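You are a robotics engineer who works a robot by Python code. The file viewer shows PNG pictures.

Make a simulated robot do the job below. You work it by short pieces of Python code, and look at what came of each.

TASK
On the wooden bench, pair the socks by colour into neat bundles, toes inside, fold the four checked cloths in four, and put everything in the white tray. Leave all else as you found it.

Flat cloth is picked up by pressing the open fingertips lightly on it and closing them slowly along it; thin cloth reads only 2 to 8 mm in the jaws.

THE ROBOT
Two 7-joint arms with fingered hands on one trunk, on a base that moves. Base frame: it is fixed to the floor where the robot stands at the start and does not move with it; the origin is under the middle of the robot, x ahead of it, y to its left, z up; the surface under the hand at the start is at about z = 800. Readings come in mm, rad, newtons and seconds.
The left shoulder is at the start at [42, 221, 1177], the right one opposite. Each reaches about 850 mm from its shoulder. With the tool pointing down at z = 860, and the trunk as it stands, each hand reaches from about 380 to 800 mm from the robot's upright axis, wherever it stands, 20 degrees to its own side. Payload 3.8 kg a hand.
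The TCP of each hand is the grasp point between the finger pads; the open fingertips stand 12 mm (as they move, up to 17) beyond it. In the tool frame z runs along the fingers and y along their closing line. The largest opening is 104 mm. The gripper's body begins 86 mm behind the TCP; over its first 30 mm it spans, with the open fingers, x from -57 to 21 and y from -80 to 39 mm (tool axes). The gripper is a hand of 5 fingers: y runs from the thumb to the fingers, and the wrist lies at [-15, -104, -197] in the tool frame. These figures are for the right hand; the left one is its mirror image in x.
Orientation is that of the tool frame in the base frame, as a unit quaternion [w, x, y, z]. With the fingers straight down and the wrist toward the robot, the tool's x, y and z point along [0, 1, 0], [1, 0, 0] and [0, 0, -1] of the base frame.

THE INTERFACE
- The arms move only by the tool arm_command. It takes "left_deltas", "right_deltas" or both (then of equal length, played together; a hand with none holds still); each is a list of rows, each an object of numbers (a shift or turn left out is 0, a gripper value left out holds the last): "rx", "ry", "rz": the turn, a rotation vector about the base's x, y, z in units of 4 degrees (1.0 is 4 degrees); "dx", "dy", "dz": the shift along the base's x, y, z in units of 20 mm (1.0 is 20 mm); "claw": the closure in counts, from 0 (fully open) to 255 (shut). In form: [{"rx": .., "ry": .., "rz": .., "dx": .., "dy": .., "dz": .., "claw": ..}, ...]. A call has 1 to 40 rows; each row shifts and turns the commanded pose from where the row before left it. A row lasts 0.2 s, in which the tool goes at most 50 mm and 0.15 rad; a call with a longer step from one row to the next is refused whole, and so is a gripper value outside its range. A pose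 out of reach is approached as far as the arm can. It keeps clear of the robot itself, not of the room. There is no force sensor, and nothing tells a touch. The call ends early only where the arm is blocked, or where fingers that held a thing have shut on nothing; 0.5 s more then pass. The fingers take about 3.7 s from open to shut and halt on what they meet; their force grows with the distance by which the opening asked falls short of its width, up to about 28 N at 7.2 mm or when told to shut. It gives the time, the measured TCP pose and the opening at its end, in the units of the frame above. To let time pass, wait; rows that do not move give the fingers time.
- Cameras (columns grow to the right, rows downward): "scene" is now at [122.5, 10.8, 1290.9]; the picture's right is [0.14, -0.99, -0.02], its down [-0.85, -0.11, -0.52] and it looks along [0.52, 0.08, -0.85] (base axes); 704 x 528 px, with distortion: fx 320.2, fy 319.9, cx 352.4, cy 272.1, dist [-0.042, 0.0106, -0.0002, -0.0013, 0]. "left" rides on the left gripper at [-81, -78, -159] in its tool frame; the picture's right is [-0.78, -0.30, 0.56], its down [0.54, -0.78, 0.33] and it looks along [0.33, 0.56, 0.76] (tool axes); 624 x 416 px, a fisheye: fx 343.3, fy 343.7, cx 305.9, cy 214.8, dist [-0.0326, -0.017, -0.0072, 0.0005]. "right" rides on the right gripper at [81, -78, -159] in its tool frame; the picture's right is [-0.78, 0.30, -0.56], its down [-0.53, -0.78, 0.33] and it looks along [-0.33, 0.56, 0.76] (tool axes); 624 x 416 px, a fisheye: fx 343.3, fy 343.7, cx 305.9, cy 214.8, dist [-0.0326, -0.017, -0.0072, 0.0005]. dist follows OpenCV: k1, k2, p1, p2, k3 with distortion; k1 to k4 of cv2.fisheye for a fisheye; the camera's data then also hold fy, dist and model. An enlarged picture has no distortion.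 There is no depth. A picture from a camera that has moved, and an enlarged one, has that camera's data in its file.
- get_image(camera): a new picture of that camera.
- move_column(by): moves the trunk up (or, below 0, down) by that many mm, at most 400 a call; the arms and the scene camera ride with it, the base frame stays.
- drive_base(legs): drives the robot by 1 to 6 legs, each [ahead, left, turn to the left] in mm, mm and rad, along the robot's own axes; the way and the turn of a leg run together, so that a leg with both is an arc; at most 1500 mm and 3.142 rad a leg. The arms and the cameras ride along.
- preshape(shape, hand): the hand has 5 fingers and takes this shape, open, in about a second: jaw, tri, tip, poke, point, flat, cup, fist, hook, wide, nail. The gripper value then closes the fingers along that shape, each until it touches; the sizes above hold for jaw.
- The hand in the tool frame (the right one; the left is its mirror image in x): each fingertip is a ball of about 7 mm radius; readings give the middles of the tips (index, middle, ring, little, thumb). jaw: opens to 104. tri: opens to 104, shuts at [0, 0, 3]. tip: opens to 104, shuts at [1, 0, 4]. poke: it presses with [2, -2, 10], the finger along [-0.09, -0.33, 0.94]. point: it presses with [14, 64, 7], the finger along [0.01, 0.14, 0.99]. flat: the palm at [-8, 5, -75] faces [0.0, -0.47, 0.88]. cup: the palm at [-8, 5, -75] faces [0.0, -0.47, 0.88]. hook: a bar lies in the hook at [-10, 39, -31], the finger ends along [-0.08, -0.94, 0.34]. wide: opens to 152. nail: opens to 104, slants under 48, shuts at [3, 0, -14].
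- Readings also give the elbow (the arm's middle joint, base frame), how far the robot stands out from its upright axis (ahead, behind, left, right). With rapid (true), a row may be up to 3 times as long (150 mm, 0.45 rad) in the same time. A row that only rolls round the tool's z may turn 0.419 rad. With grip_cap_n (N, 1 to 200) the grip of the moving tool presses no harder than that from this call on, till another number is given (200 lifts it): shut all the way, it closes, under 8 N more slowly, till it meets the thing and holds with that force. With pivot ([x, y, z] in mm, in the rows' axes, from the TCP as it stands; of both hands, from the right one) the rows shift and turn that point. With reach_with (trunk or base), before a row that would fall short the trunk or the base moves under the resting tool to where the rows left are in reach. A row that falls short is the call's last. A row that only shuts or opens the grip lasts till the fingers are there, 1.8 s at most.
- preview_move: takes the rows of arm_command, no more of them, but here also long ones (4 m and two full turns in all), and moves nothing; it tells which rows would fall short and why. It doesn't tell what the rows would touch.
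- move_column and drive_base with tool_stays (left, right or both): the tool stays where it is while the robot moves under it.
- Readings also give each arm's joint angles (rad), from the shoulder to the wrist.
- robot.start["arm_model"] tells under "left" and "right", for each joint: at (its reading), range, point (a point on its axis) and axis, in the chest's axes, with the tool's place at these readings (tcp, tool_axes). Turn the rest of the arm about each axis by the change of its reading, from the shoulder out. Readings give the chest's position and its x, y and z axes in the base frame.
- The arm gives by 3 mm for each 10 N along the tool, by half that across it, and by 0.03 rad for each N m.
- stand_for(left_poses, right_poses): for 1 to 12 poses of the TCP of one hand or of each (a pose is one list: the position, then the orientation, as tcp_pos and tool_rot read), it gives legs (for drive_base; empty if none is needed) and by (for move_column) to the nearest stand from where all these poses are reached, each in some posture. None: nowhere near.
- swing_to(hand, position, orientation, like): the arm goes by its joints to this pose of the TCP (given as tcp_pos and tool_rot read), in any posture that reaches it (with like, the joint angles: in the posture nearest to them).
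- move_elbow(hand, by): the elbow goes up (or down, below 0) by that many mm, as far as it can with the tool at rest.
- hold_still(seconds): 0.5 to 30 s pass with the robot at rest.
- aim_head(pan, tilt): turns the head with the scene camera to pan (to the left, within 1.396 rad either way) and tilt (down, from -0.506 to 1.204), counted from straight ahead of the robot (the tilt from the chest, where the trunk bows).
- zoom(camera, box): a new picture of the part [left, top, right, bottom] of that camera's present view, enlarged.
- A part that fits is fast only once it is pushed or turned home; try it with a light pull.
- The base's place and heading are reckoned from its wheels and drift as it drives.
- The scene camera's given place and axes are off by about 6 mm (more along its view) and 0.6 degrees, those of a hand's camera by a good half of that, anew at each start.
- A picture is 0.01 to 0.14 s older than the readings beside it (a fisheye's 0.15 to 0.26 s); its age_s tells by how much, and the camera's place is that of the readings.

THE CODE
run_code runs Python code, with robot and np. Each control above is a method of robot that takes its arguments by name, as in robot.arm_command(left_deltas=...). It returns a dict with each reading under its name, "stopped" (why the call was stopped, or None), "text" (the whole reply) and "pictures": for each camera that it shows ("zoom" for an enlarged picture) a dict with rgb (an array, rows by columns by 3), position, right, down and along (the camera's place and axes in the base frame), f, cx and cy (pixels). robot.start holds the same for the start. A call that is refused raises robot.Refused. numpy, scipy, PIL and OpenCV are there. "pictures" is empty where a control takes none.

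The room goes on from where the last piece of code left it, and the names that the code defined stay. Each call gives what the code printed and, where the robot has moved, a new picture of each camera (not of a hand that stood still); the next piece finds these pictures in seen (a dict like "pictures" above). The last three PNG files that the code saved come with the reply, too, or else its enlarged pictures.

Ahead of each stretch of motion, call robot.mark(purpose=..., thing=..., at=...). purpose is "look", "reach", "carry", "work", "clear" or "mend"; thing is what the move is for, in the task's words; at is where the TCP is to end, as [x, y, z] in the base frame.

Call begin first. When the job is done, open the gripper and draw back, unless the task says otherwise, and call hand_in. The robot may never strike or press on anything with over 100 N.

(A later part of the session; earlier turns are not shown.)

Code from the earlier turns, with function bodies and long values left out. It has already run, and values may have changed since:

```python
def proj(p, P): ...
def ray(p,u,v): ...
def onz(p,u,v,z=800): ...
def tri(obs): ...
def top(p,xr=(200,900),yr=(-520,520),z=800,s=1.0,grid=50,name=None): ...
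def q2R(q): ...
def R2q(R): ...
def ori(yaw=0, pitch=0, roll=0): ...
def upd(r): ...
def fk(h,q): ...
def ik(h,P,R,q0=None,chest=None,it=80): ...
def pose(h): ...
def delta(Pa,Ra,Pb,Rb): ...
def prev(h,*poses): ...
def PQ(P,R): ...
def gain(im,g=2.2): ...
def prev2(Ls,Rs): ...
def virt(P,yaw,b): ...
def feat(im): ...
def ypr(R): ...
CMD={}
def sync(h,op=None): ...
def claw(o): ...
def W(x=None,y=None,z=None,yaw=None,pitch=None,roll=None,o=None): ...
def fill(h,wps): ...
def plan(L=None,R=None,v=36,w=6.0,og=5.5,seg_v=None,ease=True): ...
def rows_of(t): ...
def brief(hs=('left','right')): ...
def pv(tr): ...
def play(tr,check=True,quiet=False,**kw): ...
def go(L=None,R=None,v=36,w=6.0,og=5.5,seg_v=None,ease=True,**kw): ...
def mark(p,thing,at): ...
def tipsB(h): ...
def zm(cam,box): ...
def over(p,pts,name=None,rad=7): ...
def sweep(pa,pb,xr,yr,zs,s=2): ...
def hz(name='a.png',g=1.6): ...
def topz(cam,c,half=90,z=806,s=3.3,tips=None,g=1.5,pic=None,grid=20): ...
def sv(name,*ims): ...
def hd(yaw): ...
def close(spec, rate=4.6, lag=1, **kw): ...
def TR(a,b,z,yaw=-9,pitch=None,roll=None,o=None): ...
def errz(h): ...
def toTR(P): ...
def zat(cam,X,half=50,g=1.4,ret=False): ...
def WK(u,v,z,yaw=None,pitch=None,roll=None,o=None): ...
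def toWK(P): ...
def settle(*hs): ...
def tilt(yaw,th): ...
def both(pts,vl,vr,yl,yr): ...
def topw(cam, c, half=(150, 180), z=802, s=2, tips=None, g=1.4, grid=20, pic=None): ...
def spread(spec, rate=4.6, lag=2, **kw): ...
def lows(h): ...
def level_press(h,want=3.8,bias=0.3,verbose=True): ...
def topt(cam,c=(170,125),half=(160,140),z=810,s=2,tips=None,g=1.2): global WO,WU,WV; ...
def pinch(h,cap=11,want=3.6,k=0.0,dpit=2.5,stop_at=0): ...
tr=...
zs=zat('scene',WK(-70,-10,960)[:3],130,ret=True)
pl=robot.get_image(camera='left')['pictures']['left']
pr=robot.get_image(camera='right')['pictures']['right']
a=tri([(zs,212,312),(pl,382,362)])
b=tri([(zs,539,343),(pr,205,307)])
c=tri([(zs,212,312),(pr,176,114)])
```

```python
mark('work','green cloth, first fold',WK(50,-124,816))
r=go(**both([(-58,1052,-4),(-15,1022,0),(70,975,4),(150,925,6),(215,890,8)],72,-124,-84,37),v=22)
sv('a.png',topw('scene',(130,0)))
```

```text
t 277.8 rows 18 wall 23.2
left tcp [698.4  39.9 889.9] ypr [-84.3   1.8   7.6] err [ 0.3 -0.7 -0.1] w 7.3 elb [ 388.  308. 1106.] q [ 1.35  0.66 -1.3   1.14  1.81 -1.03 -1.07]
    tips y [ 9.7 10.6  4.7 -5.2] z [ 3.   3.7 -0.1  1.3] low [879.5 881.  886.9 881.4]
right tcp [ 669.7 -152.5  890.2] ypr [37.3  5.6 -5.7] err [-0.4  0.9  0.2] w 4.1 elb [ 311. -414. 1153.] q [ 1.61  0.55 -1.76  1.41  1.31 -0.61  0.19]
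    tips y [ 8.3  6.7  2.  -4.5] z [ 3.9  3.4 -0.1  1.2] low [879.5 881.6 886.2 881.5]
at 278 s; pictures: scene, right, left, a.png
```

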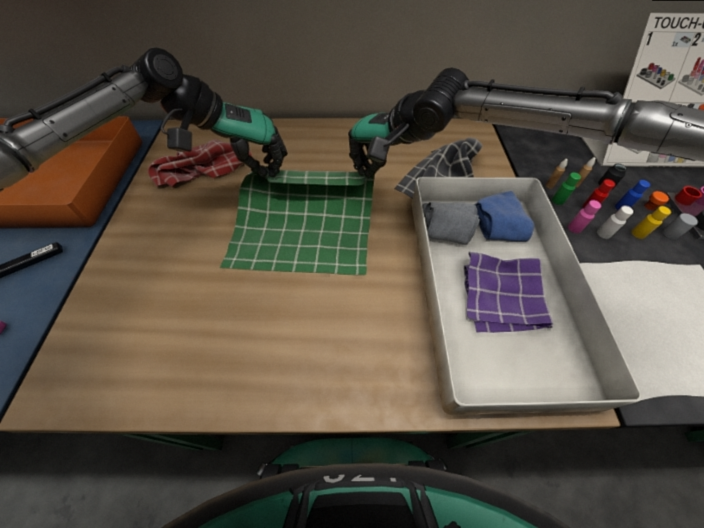

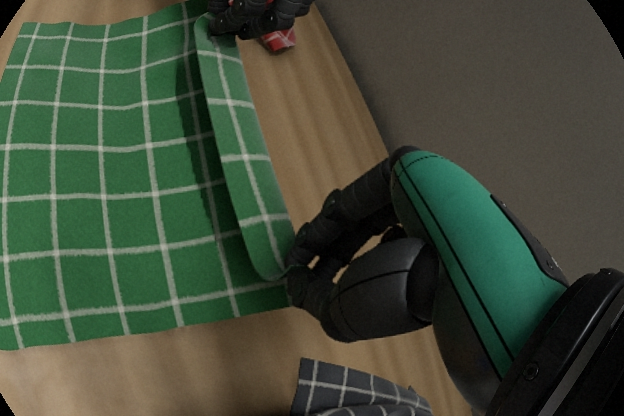

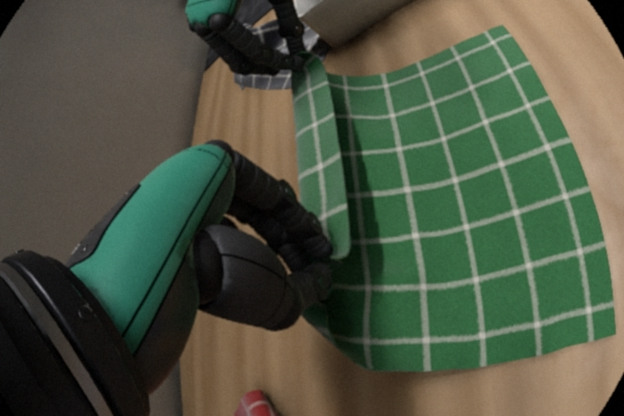

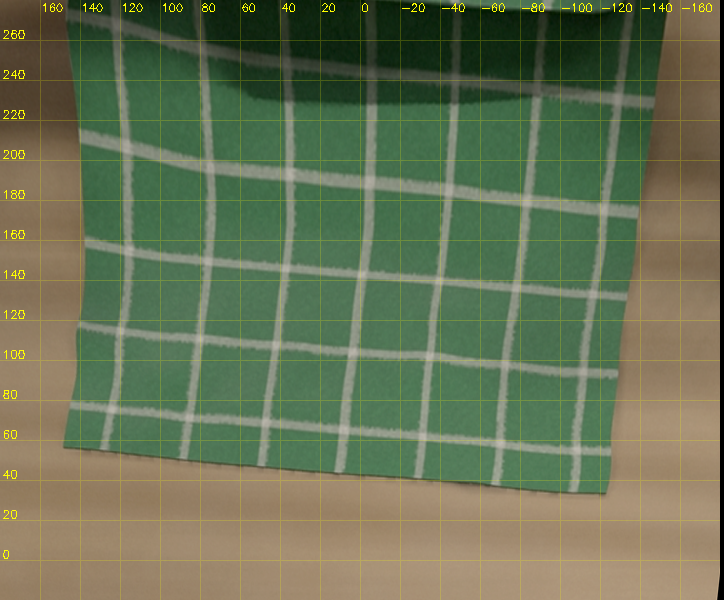

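```python
L=[WK(180,75,912,*tilt(-85,0)),WK(122,81,892,*tilt(-88,-8)),WK(76,85,842,*tilt(-89,-12))]
R=[WK(174,-121,912,*tilt(35,0)),WK(112,-115,892,*tilt(33,-8)),WK(64,-111,845,*tilt(32,-12))]
r=go(L=L,R=R,v=20)
sv('a.png',topw('left',(90,100),half=(70,80),z=801,s=3.4,tips=tipsB('left')),topw('right',(70,-90),half=(70,80),z=805,s=3.4,tips=tipsB('right')))
sv('b.png',zat('scene',WK(100,10,820)[:3],68))
```

```text
t 280.6 rows 11 wall 15.8
left tcp [562.4  73.1 842.6] ypr [-89.1  -1.7 -11.9] err [ 0.1 -0.2  0.6] w 7.3 elb [ 351.  361. 1091.] q [ 1.23  0.86 -1.33  1.44  1.92 -1.19 -0.95]
    tips y [ 9.7 10.6  4.7 -5.2] z [ 3.   3.7 -0.1  1.3] low [833.6 829.4 829.7 834.6]
right tcp [ 522.  -118.3  845.7] ypr [32.6 -8.9  8. ] err [-0.5  0.7  0.7] w 4.1 elb [ 290. -441. 1153.] q [ 1.61  0.66 -1.84  1.78  1.31 -0.78  0.56]
    tips y [ 8.3  6.7  2.  -4.5] z [ 3.9  3.4 -0.1  1.2] low [834.5 832.8 834.8 838.3]
at 281 s; pictures: scene, right, left, a.png, b.png
```

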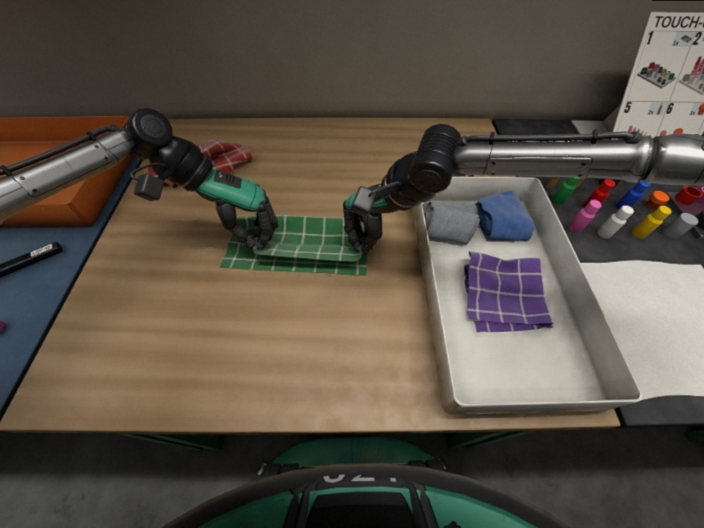

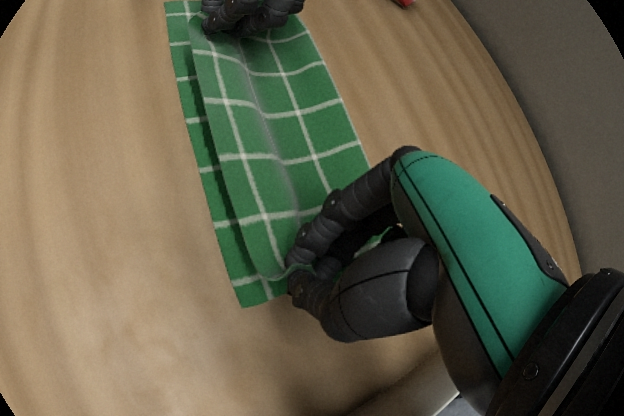

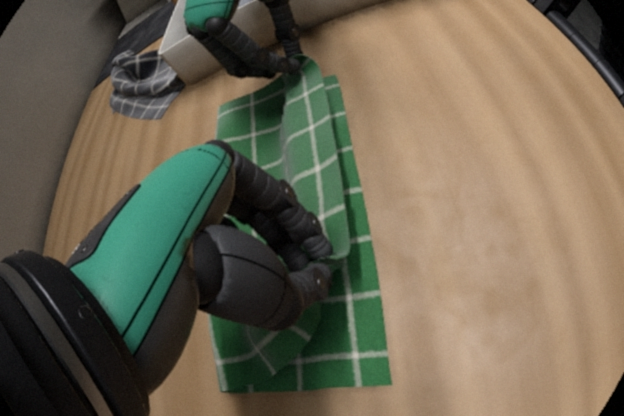

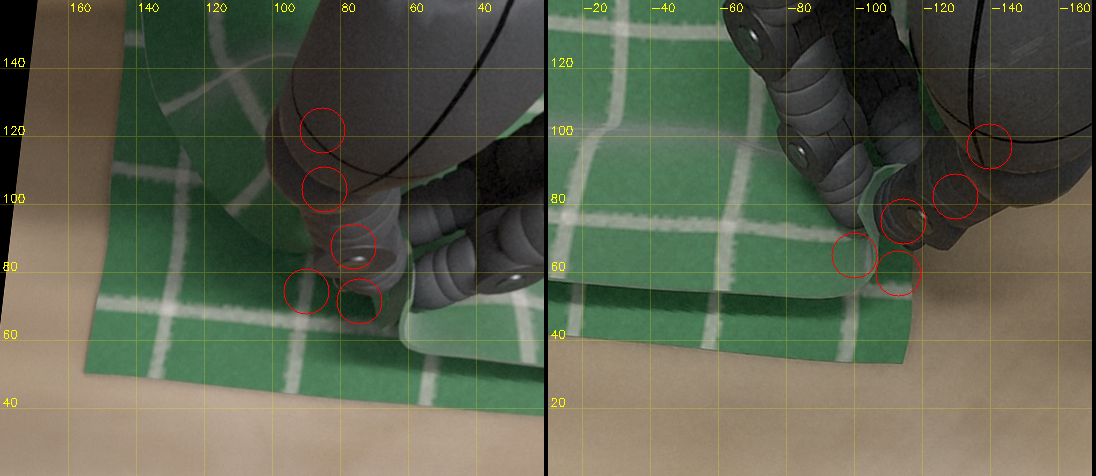

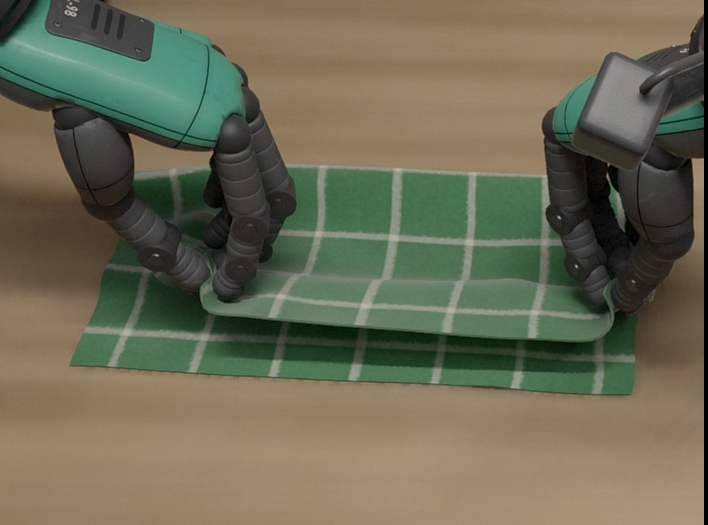

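```python
zs=zat('scene',WK(100,10,820)[:3],68,ret=True)
print('hem',[toWK(onz(zs,u,v,834)) for u,v in [(273,320),(361,327),(447,333),(532,338)]])
print('low',[toWK(onz(zs,u,v,802)) for u,v in [(275,376),(354,380),(436,384),(517,388)]])
print('fold',[toWK(onz(zs,u,v,814)) for u,v in [(323,168),(398,170),(472,174)]], 'line5',[toWK(onz(zs,u,v,812)) for u,v in [(320,234),(394,237),(470,242)]])
print([toWK(t) for t in tipsB('left')[[0,1,4]]],[toWK(t) for t in tipsB('right')[[0,1,4]]])
```

```text
hem [array([57. , 43.4]), array([51.9,  2.3]), array([ 47.4, -37.6]), array([ 43.5, -76.9])]
low [array([47.1, 48. ]), array([43.8,  9.7]), array([ 40.4, -29.8]), array([ 37. , -68.7])]
fold [array([171.2,  33.4]), array([168.7,  -6.4]), array([164.8, -45.6])] line5 [array([127.3,  31.5]), array([124.3,  -6.4]), array([119.9, -45.3])]
[array([71.4, 74.3]), array([87.6, 76.1]), array([74.4, 89.9])] [array([  64.8, -100.2]), array([  74.8, -114.7]), array([  59.5, -113. ])]
at 281 s; pictures: 584_zoom.png
```

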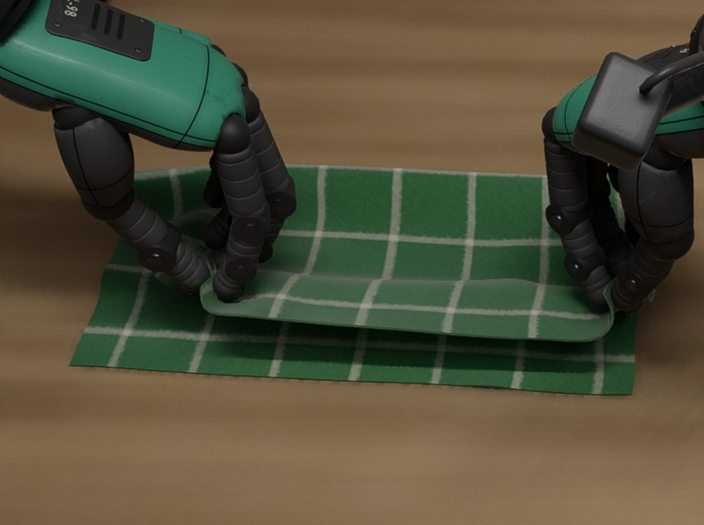

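```python
r=go(L=[WK(71,91,826,*tilt(-90,-6)),WK(70,92,808.5,-92,1.0,0)],R=[WK(59,-105,829,*tilt(32,-6)),WK(58,-104,814,32,0,0)],seg_v=[12,9],w=4)
r=spread({'left':(1,48),'right':(1,30)},lag=1)
sv('a.png',topw('scene',(110,10),half=(110,170),z=803),zat('scene',WK(100,10,820)[:3],68))
```

```text
t 282.3 rows 5 wall 8.9
left tcp [558.2  79.8 811.3] ypr [-91.9   1.3   0.1] err [ 0.8 -1.3  2.8] w 7.8 elb [ 327.  387. 1087.] q [ 1.15  0.97 -1.36  1.59  1.87 -0.96 -1.1 ]
    tips y [10.5 10.6  4.7 -4.5] z [ 3.7  3.7 -0.1  1.6] low [800.8 800.9 804.6 802.6]
right tcp [ 517.1 -110.4  815.4] ypr [32.   0.3  0. ] err [-0.5  0.8  1.4] w 4.1 elb [ 282. -446. 1127.] q [ 1.51  0.69 -1.87  1.9   0.78 -0.74  0.88]
    tips y [ 8.3  6.7  2.  -4.5] z [ 3.9  1.9 -0.1  1.2] low [804.5 806.5 808.5 807.2]
t 285.4 rows 10 wall 14.8
left tcp [559.1 102.6 810.9] ypr [-91.9   0.8   0. ] err [ 0.9 -0.5  2.4] w 48.6 elb [ 319.  395. 1090.] q [ 1.13  1.01 -1.34  1.58  1.89 -0.98 -1.15]
    tips y [ 29.5  30.4  27.5 -33.3] z [3.8 4.5 0.8 2.7] low [800.5 799.8 803.5 800.7]
right tcp [ 506.1 -117.2  815. ] ypr [32.   0.3  0. ] err [-0.4  0.9  1. ] w 30.5 elb [ 275. -453. 1131.] q [ 1.52  0.72 -1.89  1.95  0.76 -0.74  0.9 ]
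    tips y [ 22.7  22.2  23.5 -23.4] z [4.6 4.1 0.4 2.8] low [803.5 804.  807.7 805.1]
at 286 s; pictures: scene, right, left, a.png
```

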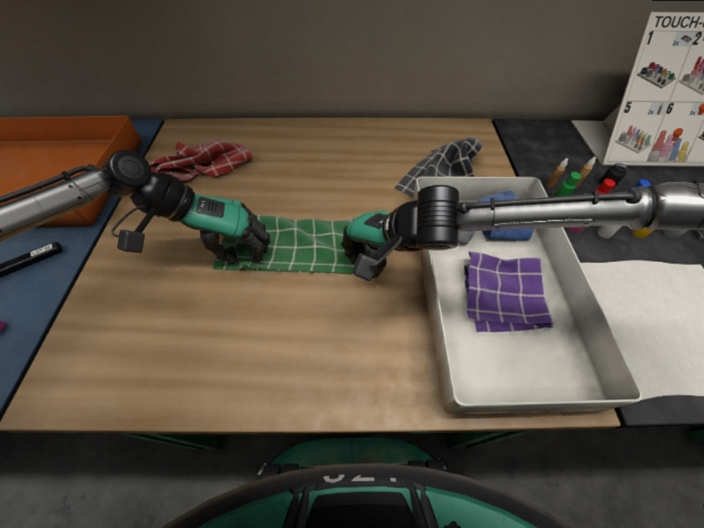

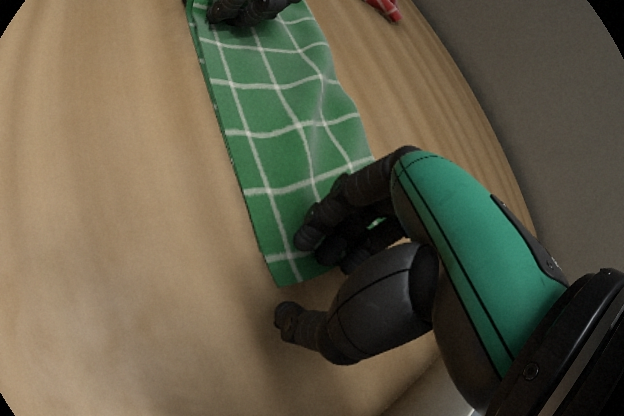

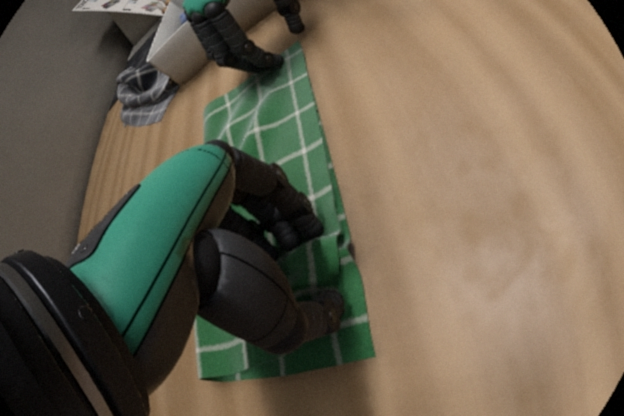

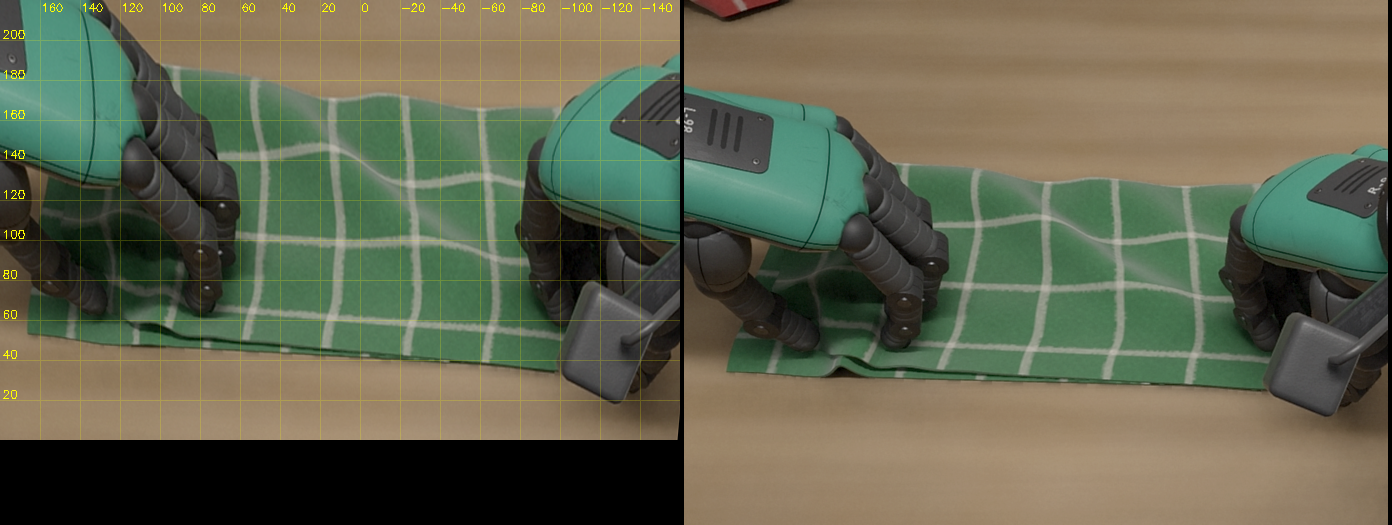

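```python
mark('reach','green cloth, end of the strip',WK(102,-68,812))
r=go(L=[WK(68,115,845,-92,1,0,48),WK(75,160,880,-80,1,0,46)],R=[WK(60,-108,845,40,1,0,34),WK(100,-72,858,76,1.3,0,42)],seg_v=[18,25])
sv('a.png',topw('scene',(110,20),half=(110,170),z=803),zat('scene',WK(100,20,820)[:3],68))
sv('b.png',topw('left',(110,120),half=(90,90),z=802,s=3.2),topw('right',(105,-70),half=(90,90),z=806,s=3.2,tips=tipsB('right')))
```

```text
t 288.3 rows 10 wall 4.5
left tcp [572.2 147.2 880.8] ypr [-80.    1.2   0. ] err [ 0.1 -0.5  0.8] w 46.4 elb [ 290.  427. 1121.] q [ 1.19  1.19 -1.25  1.7   1.9  -1.   -0.94]
    tips y [ 29.5  30.4  30.8 -31.2] z [3.8 4.5 0.9 2.7] low [870.6 869.9 873.5 870.5]
right tcp [563.8 -85.  858.7] ypr [75.7  1.3  0.2] err [0.1 0.5 0.7] w 40.5 elb [ 314. -407. 1135.] q [ 1.54  0.52 -1.73  1.46  1.92 -0.78 -0.73]
    tips y [ 27.5  27.7  28.  -28. ] z [ 3.9  4.3 -0.4  2.8] low [848.4 848.  852.6 848.3]
at 288 s; pictures: scene, right, left, a.png, b.png
```

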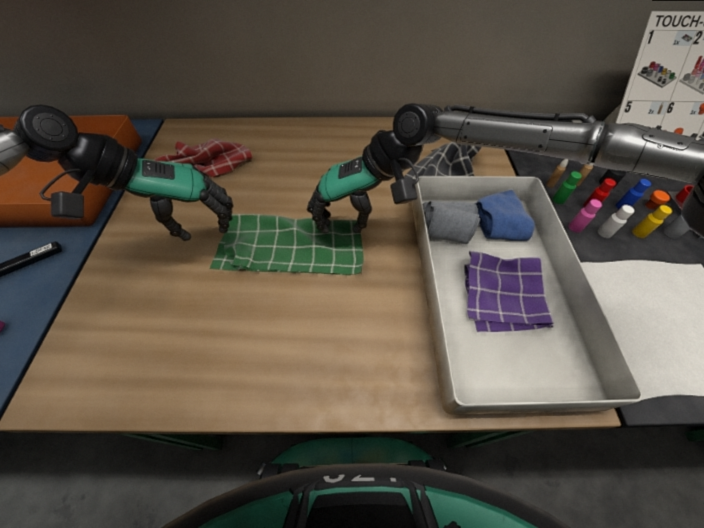

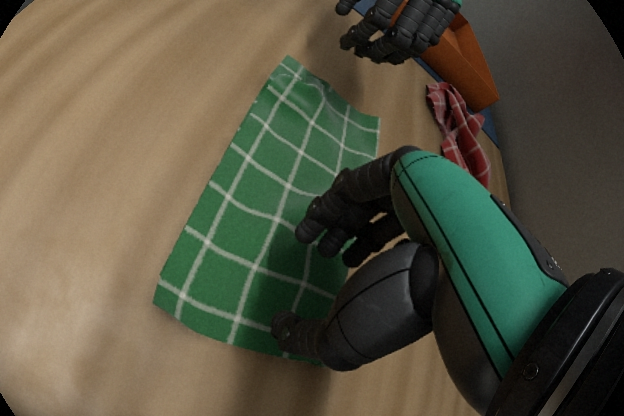

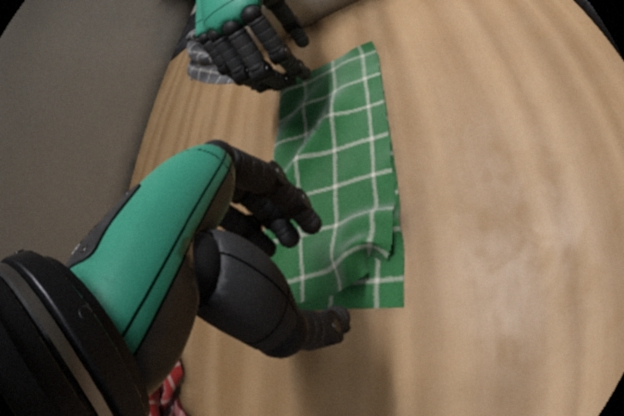

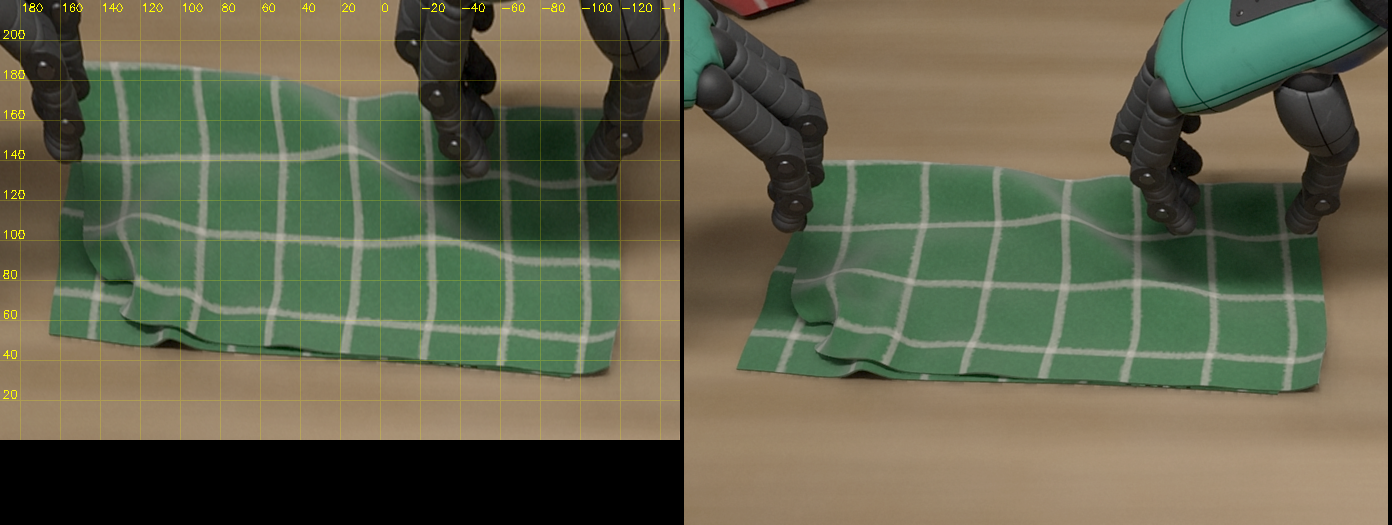

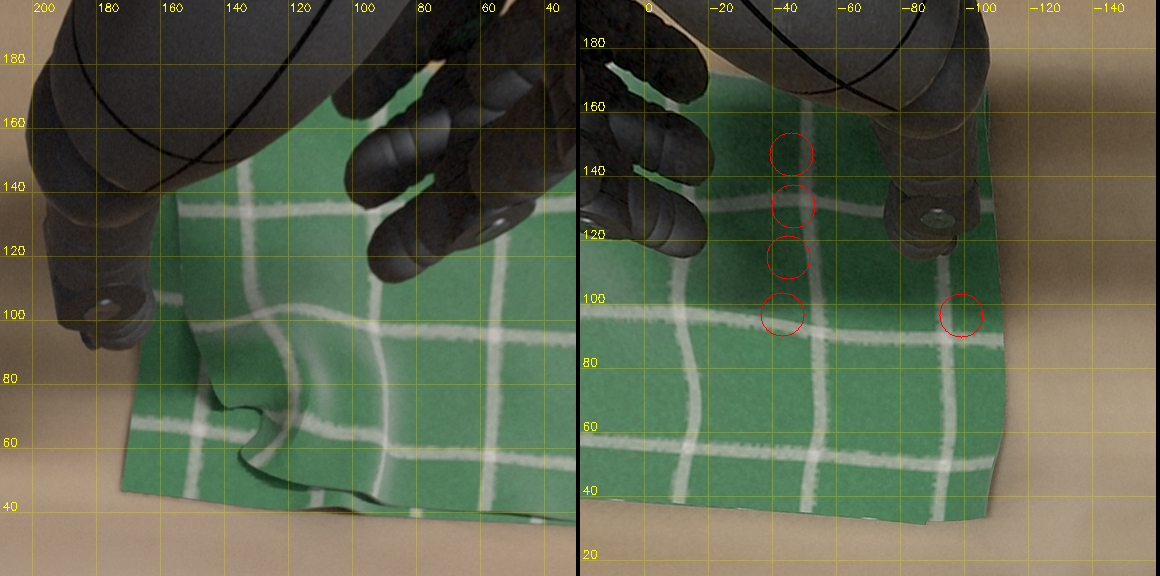

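```python
r=go(L=[WK(85,260,915,-55,1,0,46),WK(95,320,930,-35,2,0,44)],R=[WK(92,-66,828,77,1.3),WK(92,-66,811)],seg_v=[30,30],quiet=True); brief(['right'])
r=pinch('right',cap=12)
sv('a.png',zat('scene',WK(100,-40,820)[:3],50),gain(zm('right',[130,120,420,416])['rgb'],1.4))
```

```text
right tcp [556.9 -77.6 814.4] ypr [76.7  1.1 -0.3] err [0.3 0.8 3.4] w 41.3 elb [ 315. -396. 1115.] q [ 1.47  0.48 -1.76  1.41  1.89 -0.71 -0.78]
    tips y [ 27.5  27.7  28.  -29.3] z [ 3.9  4.3 -0.4  2.8] low [804.  803.7 808.5 804. ]
level: dp 0.66 dz -0.2
t 292.9 rows 10 wall 9.2
right tcp [556.3 -77.7 812.5] ypr [77.1  4.4  0. ] err [-0.3  0.7  2.4] w 8.6 elb [ 308. -403. 1104.] q [ 1.42  0.51 -1.72  1.41  1.94 -0.7  -0.86]
    tips y [ 9.8 10.2  7.4 -3.8] z [ 2.4  1.6 -0.4 -0.1] low [803.9 804.7 806.4 805.3]
at 293 s; pictures: scene, right, left, a.png
```

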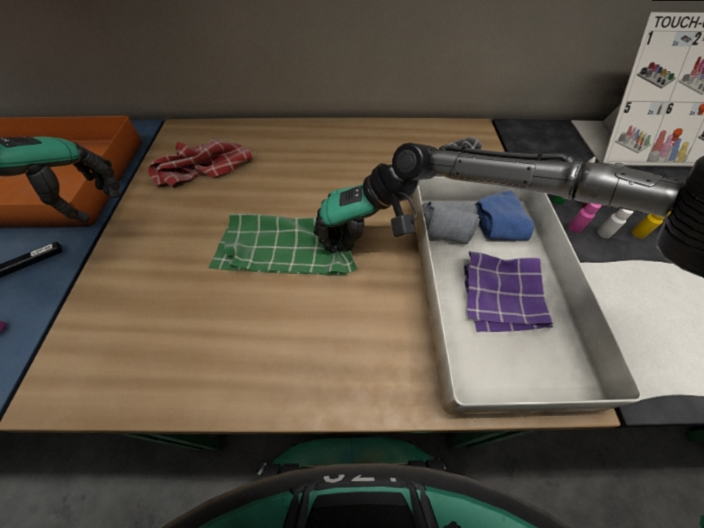

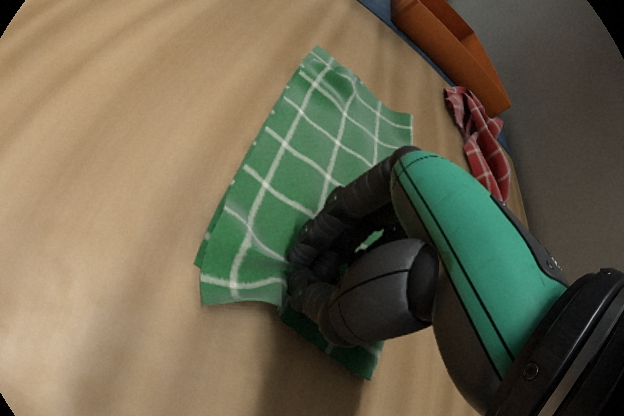

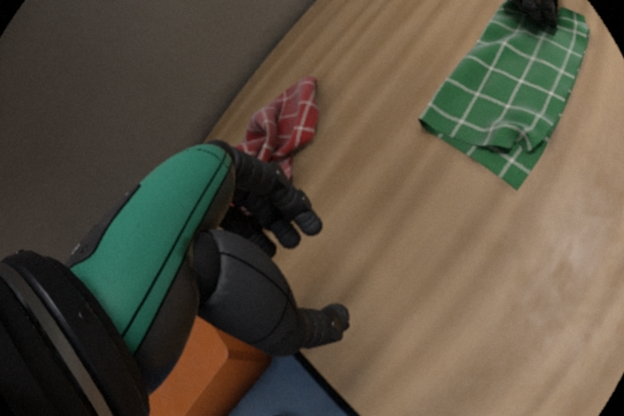

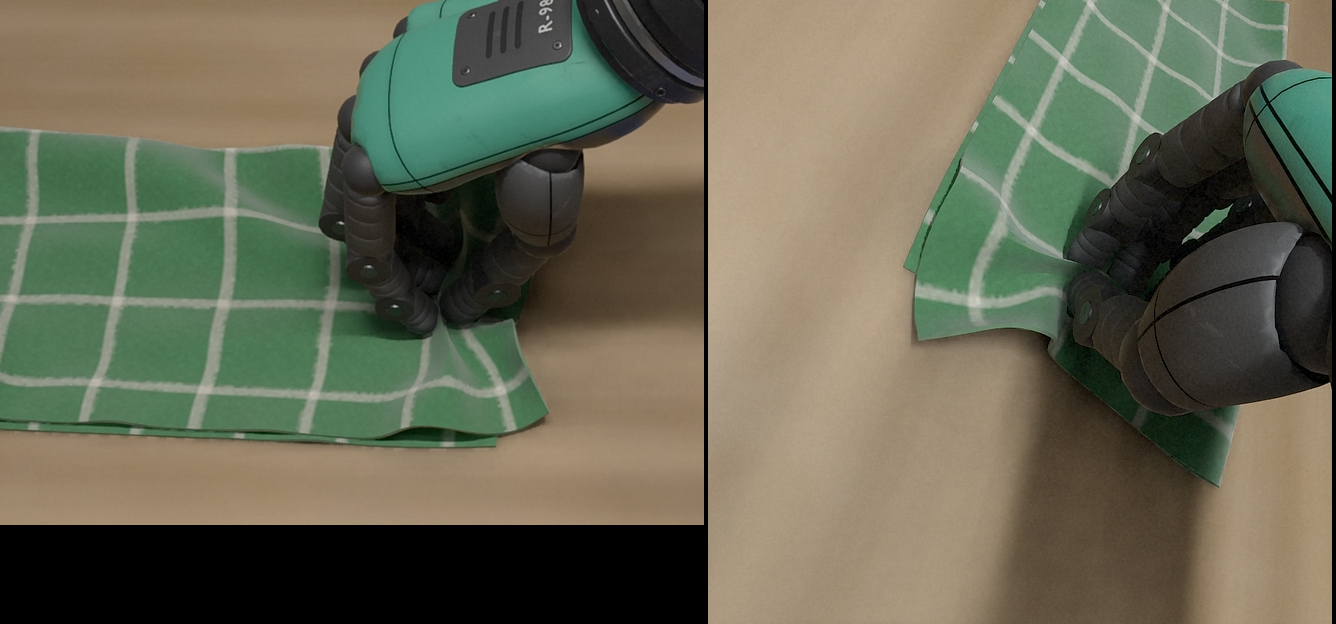

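```python
mark('work','green cloth, second fold',WK(92,-30,816))
r=go(R=[WK(92,-64,850)],v=10)
sv('a.png',zat('scene',WK(100,-50,830)[:3],50),gain(zm('right',[130,120,420,416])['rgb'],1.4))
```

```text
t 294.3 rows 5 wall 5.3
right tcp [556.7 -76.  850.7] ypr [77.1  4.3 -0.1] err [-0.2  0.5  0.7] w 4.9 elb [ 310. -410. 1126.] q [ 1.51  0.53 -1.73  1.48  1.95 -0.73 -0.79]
    tips y [ 9.4  7.   4.4 -4. ] z [4.3 2.  1.1 1.2] low [840.1 842.2 843.  842.2]
at 294 s; pictures: scene, right, a.png
```

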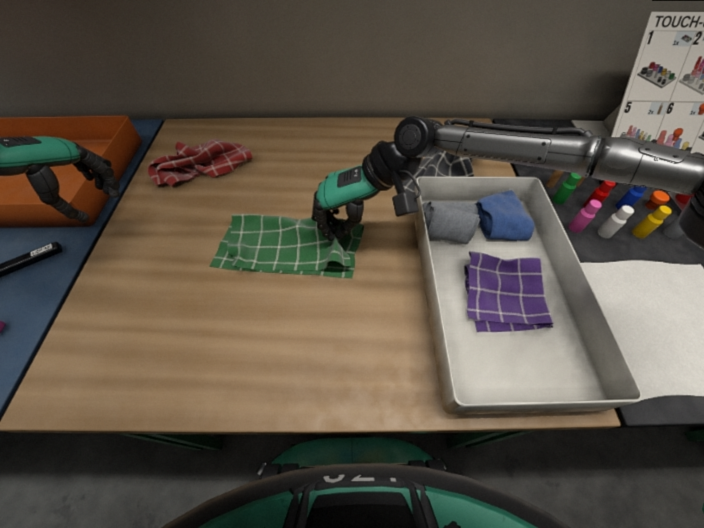

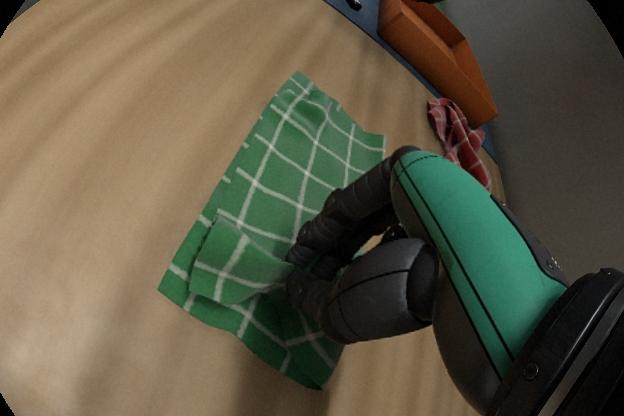

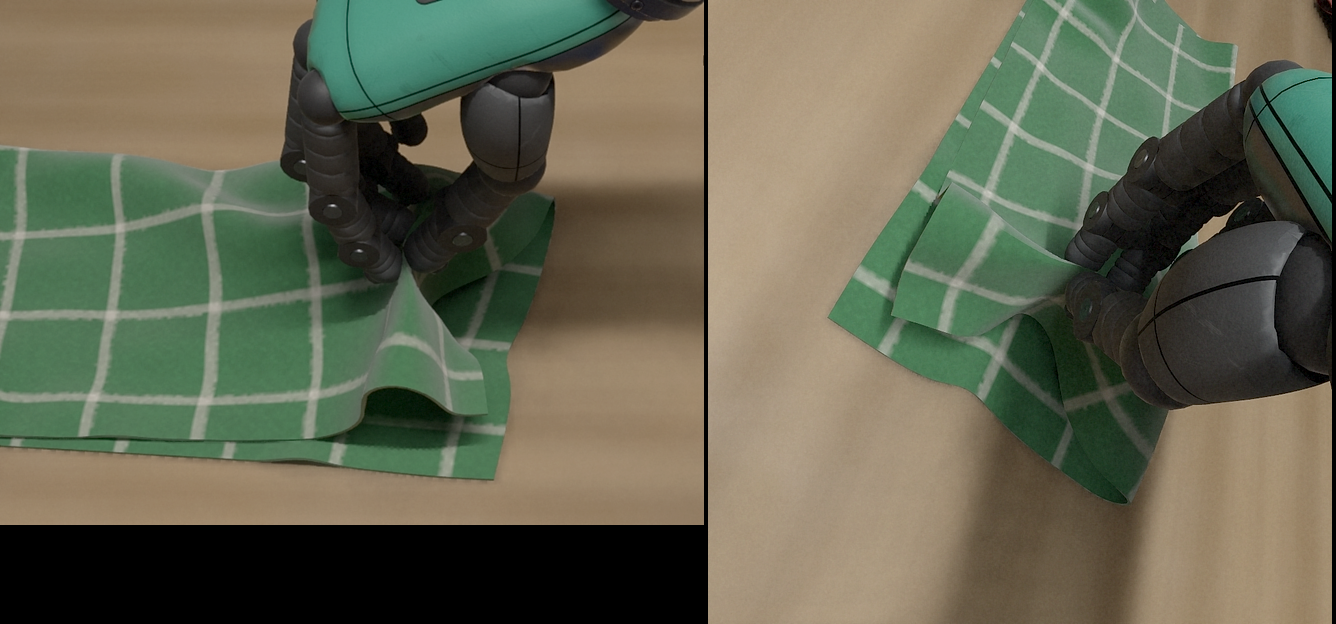

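```python
mark('mend','green cloth, end of the strip',WK(92,-58,809))
r=go(R=[WK(92,-66,826,77,2,0,6),WK(92,-62,824,77,1.2,0,40),WK(92,-58,824,77,1.0,0,60)],seg_v=[12,None,None])
sv('a.png',zat('scene',WK(100,-50,830)[:3],50),topw('right',(100,-60),half=(80,80),z=805,s=3.4,tips=tipsB('right')))
```

```text
t 297.5 rows 13 wall 10.9
right tcp [557.6 -70.1 824.8] ypr [77.1  1.3  0. ] err [-0.2  0.4  0.8] w 58.6 elb [ 317. -394. 1118.] q [ 1.48  0.47 -1.75  1.42  1.9  -0.73 -0.77]
    tips y [ 37.4  37.2  36.9 -39.3] z [3.6 3.9 1.  3. ] low [815.  814.7 817.6 813.9]
at 298 s; pictures: scene, right, a.png
```

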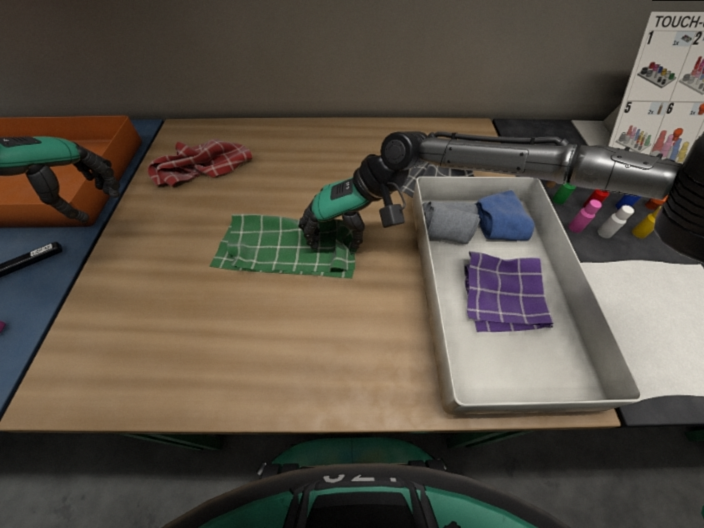

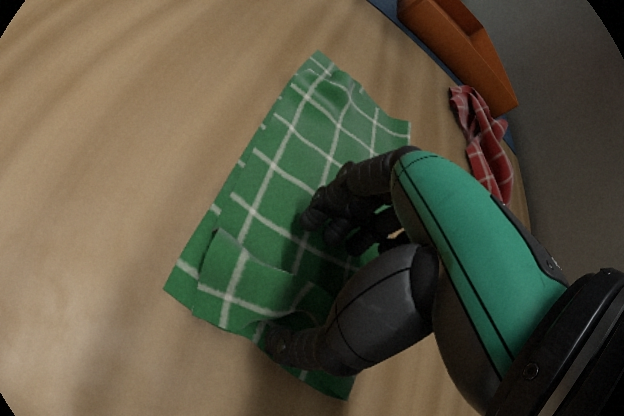

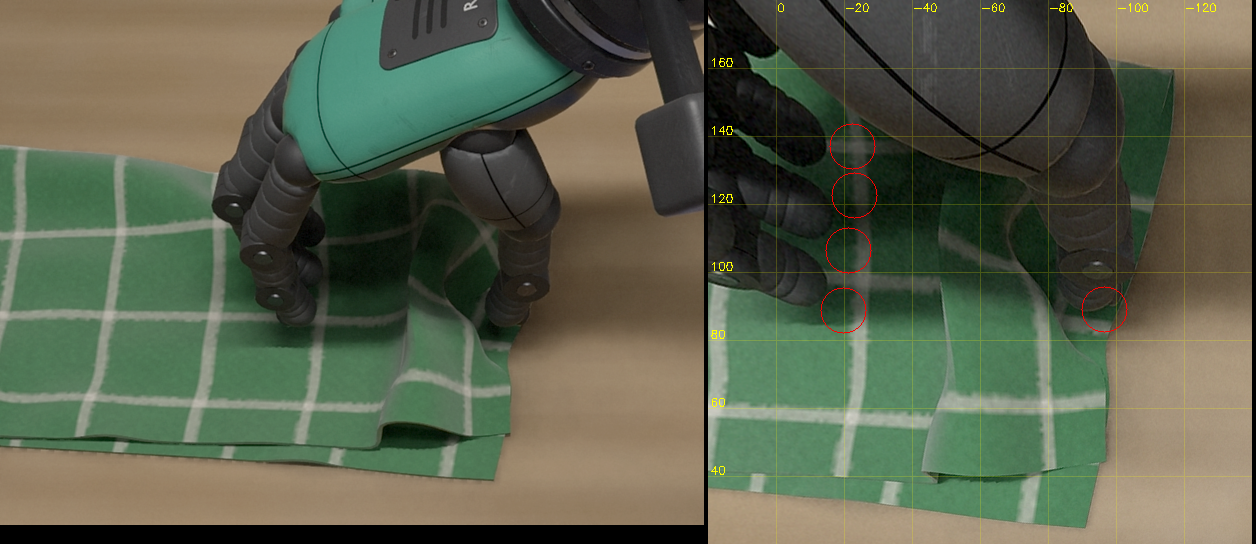

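```python
r=go(R=[WK(76,-54,826,77,0.6,0,50),W(z=811)],seg_v=[12,8])
r=go(R=[WK(75,-57,811,o=58),WK(74,-67,811,o=76)],og=4,ease=False)
sv('a.png',zat('scene',WK(100,-50,830)[:3],50),topw('right',(100,-60),half=(80,80),z=805,s=3.4,tips=tipsB('right')))
```

```text
t 298.9 rows 5 wall 4.5
right tcp [542.  -63.5 814.5] ypr [77.1  0.7 -0. ] err [-0.5  0.8  3.5] w 50.5 elb [ 318. -395. 1120.] q [ 1.5   0.47 -1.8   1.47  1.86 -0.68 -0.71]
    tips y [ 32.4  31.7  33.  -33.1] z [4.  4.3 0.9 2.6] low [803.9 803.6 807.  804.5]
t 300.8 rows 7 wall 6.0
right tcp [538.7 -75.9 813.4] ypr [77.1  0.8 -0.1] err [0.  1.  2.4] w 78.6 elb [ 312. -405. 1120.] q [ 1.49  0.51 -1.8   1.5   1.86 -0.68 -0.72]
    tips y [ 44.5  46.4  45.6 -50.9] z [4.3 3.9 1.2 3.4] low [802.7 803.2 805.9 802.3]
at 301 s; pictures: scene, right, a.png
```

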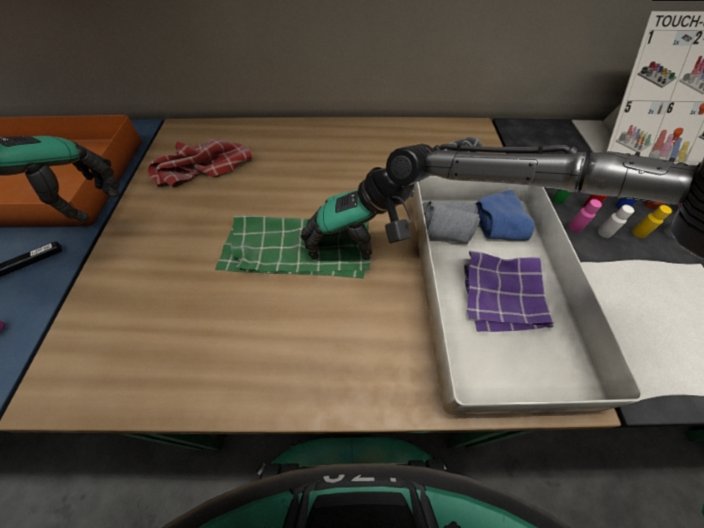

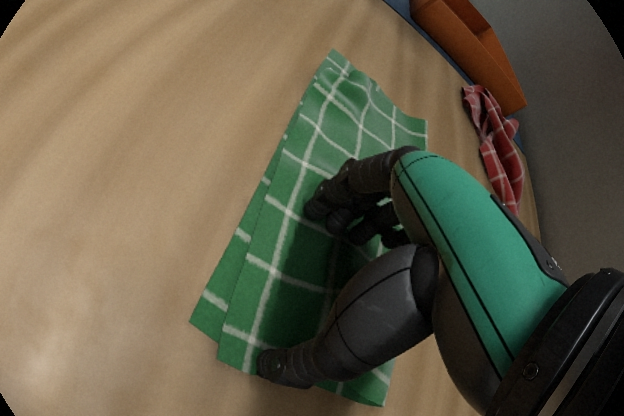

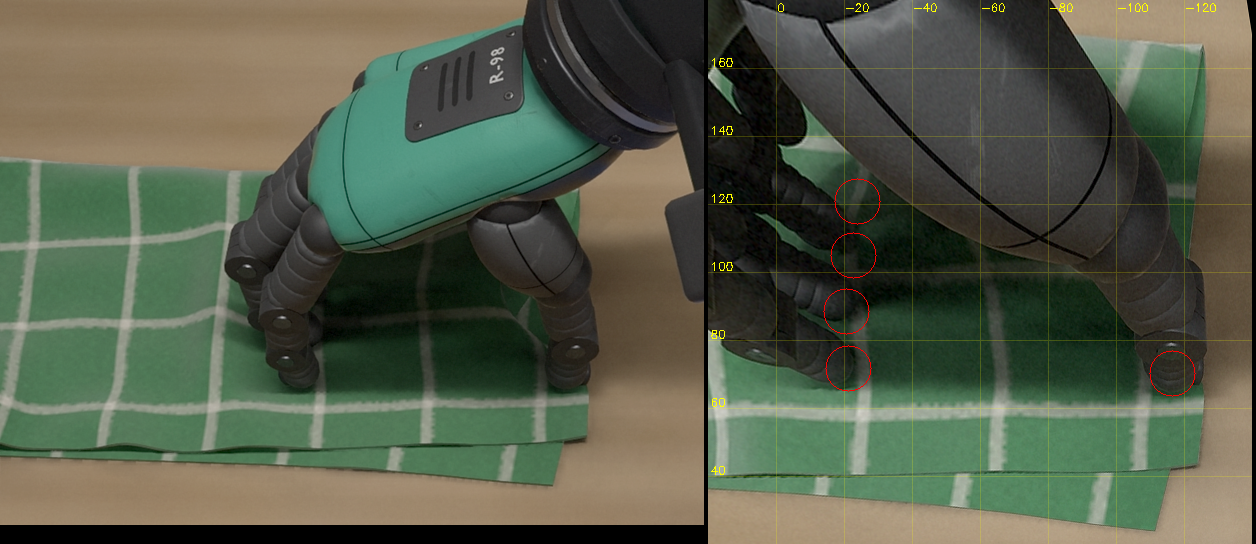

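```python
brief('LR') if False else None
import inspect
print(CMD)
```

```text
{'left': array([614.67000072, 303.17864519, 930.        , -35.        ,
         2.        ,   0.        ,  44.        ]), 'right': array([ 5.38687303e+02, -7.68695486e+01,  8.11000000e+02,  7.70000000e+01,
        6.00000000e-01,  0.00000000e+00,  7.60000000e+01])}
at 301 s; pictures: none, as the robot has not moved
```

```python
brief()
a=topw('right',(95,-70),half=(90,90),z=806,s=4,tips=tipsB('right'))
b=topw('scene',(100,20),half=(130,190),z=804,s=2.2,tips=tipsB('right'))
sv('a.png',a); sv('b.png',b)
sv('c.png',robot.get_image(camera='scene')['pictures']['scene']['rgb'],gain(robot.get_image(camera='right')['pictures']['right']['rgb'],1.3))
```

```text
left tcp [614.9 302.9 930. ] ypr [-35.3   2.   -0.1] err [ 0.2 -0.3  0. ] w 44.3 elb [ 218.  467. 1165.] q [ 1.23  1.51 -1.24  1.73  1.75 -0.8  -0.36]
    tips y [ 28.3  28.8  30.4 -30.3] z [3.1 3.9 2.  3.1] low [920.9 920.1 922.  918.8]
right tcp [538.7 -75.9 813.4] ypr [77.1  0.8 -0.1] err [0.  1.  2.4] w 78.6 elb [ 312. -405. 1120.] q [ 1.49  0.51 -1.8   1.5   1.86 -0.68 -0.72]
    tips y [ 44.5  46.4  45.6 -50.9] z [4.3 3.9 1.2 3.4] low [802.7 803.2 805.9 802.3]
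at 301 s; pictures: a.png, b.png, c.png
```

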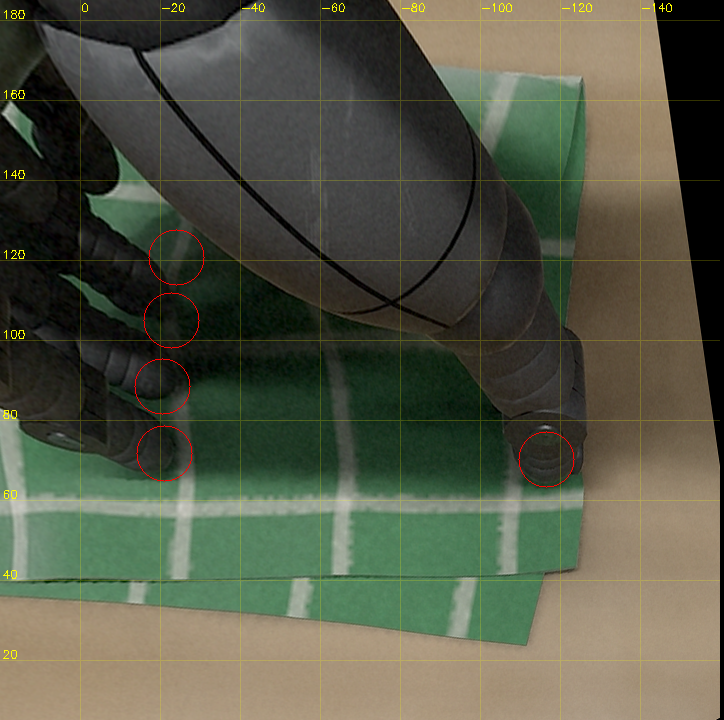

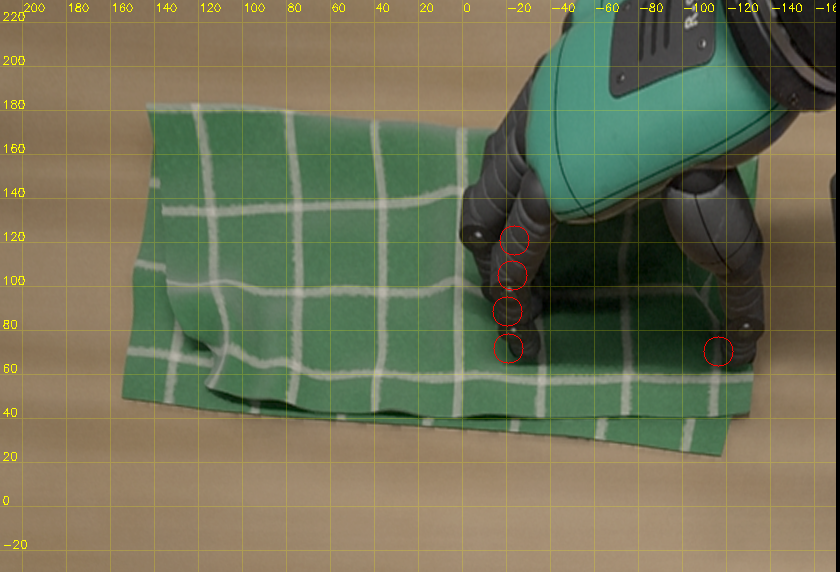

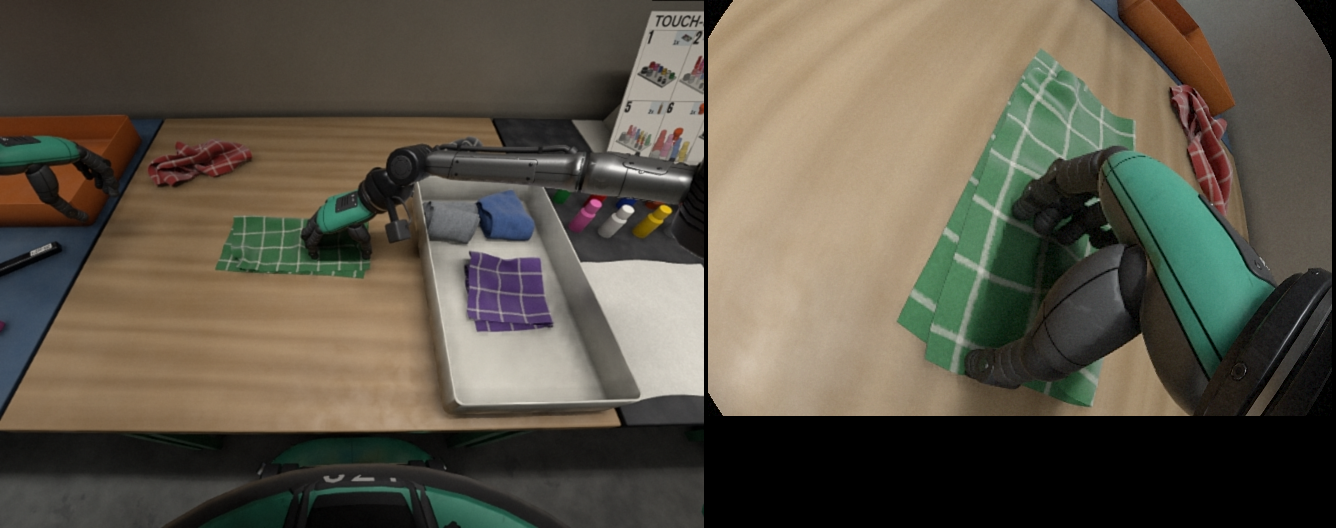

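```python
mark('reach','green cloth',WK(93,-66,810))
go(R=[W(z=822),WK(93,-66,821,77,0.8,0,62),WK(93,-66,812,77,0.8,0,62),W(z=809.5)],v=14,seg_v=None)
brief(['right']); print(errz('right'), [toWK(t).round(0) for t in tipsB('right')])
a=topw('right',(95,-70),half=(90,90),z=806,s=4,tips=tipsB('right'))
sv('a.png',a)
```

```text
t 302.5 rows 6 wall 5.0
right tcp [557.7 -77.8 813.6] ypr [77.1  0.7 -0.2] err [0.1 0.8 4.1] w 58.3 elb [ 317. -394. 1117.] q [ 1.48  0.47 -1.78  1.4   1.92 -0.71 -0.8 ]
    tips y [ 36.6  37.2  36.7 -35.6] z [4.1 3.7 0.9 2.7] low [802.9 803.4 806.2 803.5]
right tcp [557.7 -77.8 813.6] ypr [77.1  0.7 -0.2] err [0.1 0.8 4.1] w 58.3 elb [ 317. -394. 1117.] q [ 1.48  0.47 -1.78  1.4   1.92 -0.71 -0.8 ]
    tips y [ 36.6  37.2  36.7 -35.6] z [4.1 3.7 0.9 2.7] low [802.9 803.4 806.2 803.5]
4.099999999999909 [array([ 89., -28.]), array([107., -29.]), array([124., -31.]), array([138., -32.]), array([  91., -101.])]
at 303 s; pictures: scene, right, a.png
```

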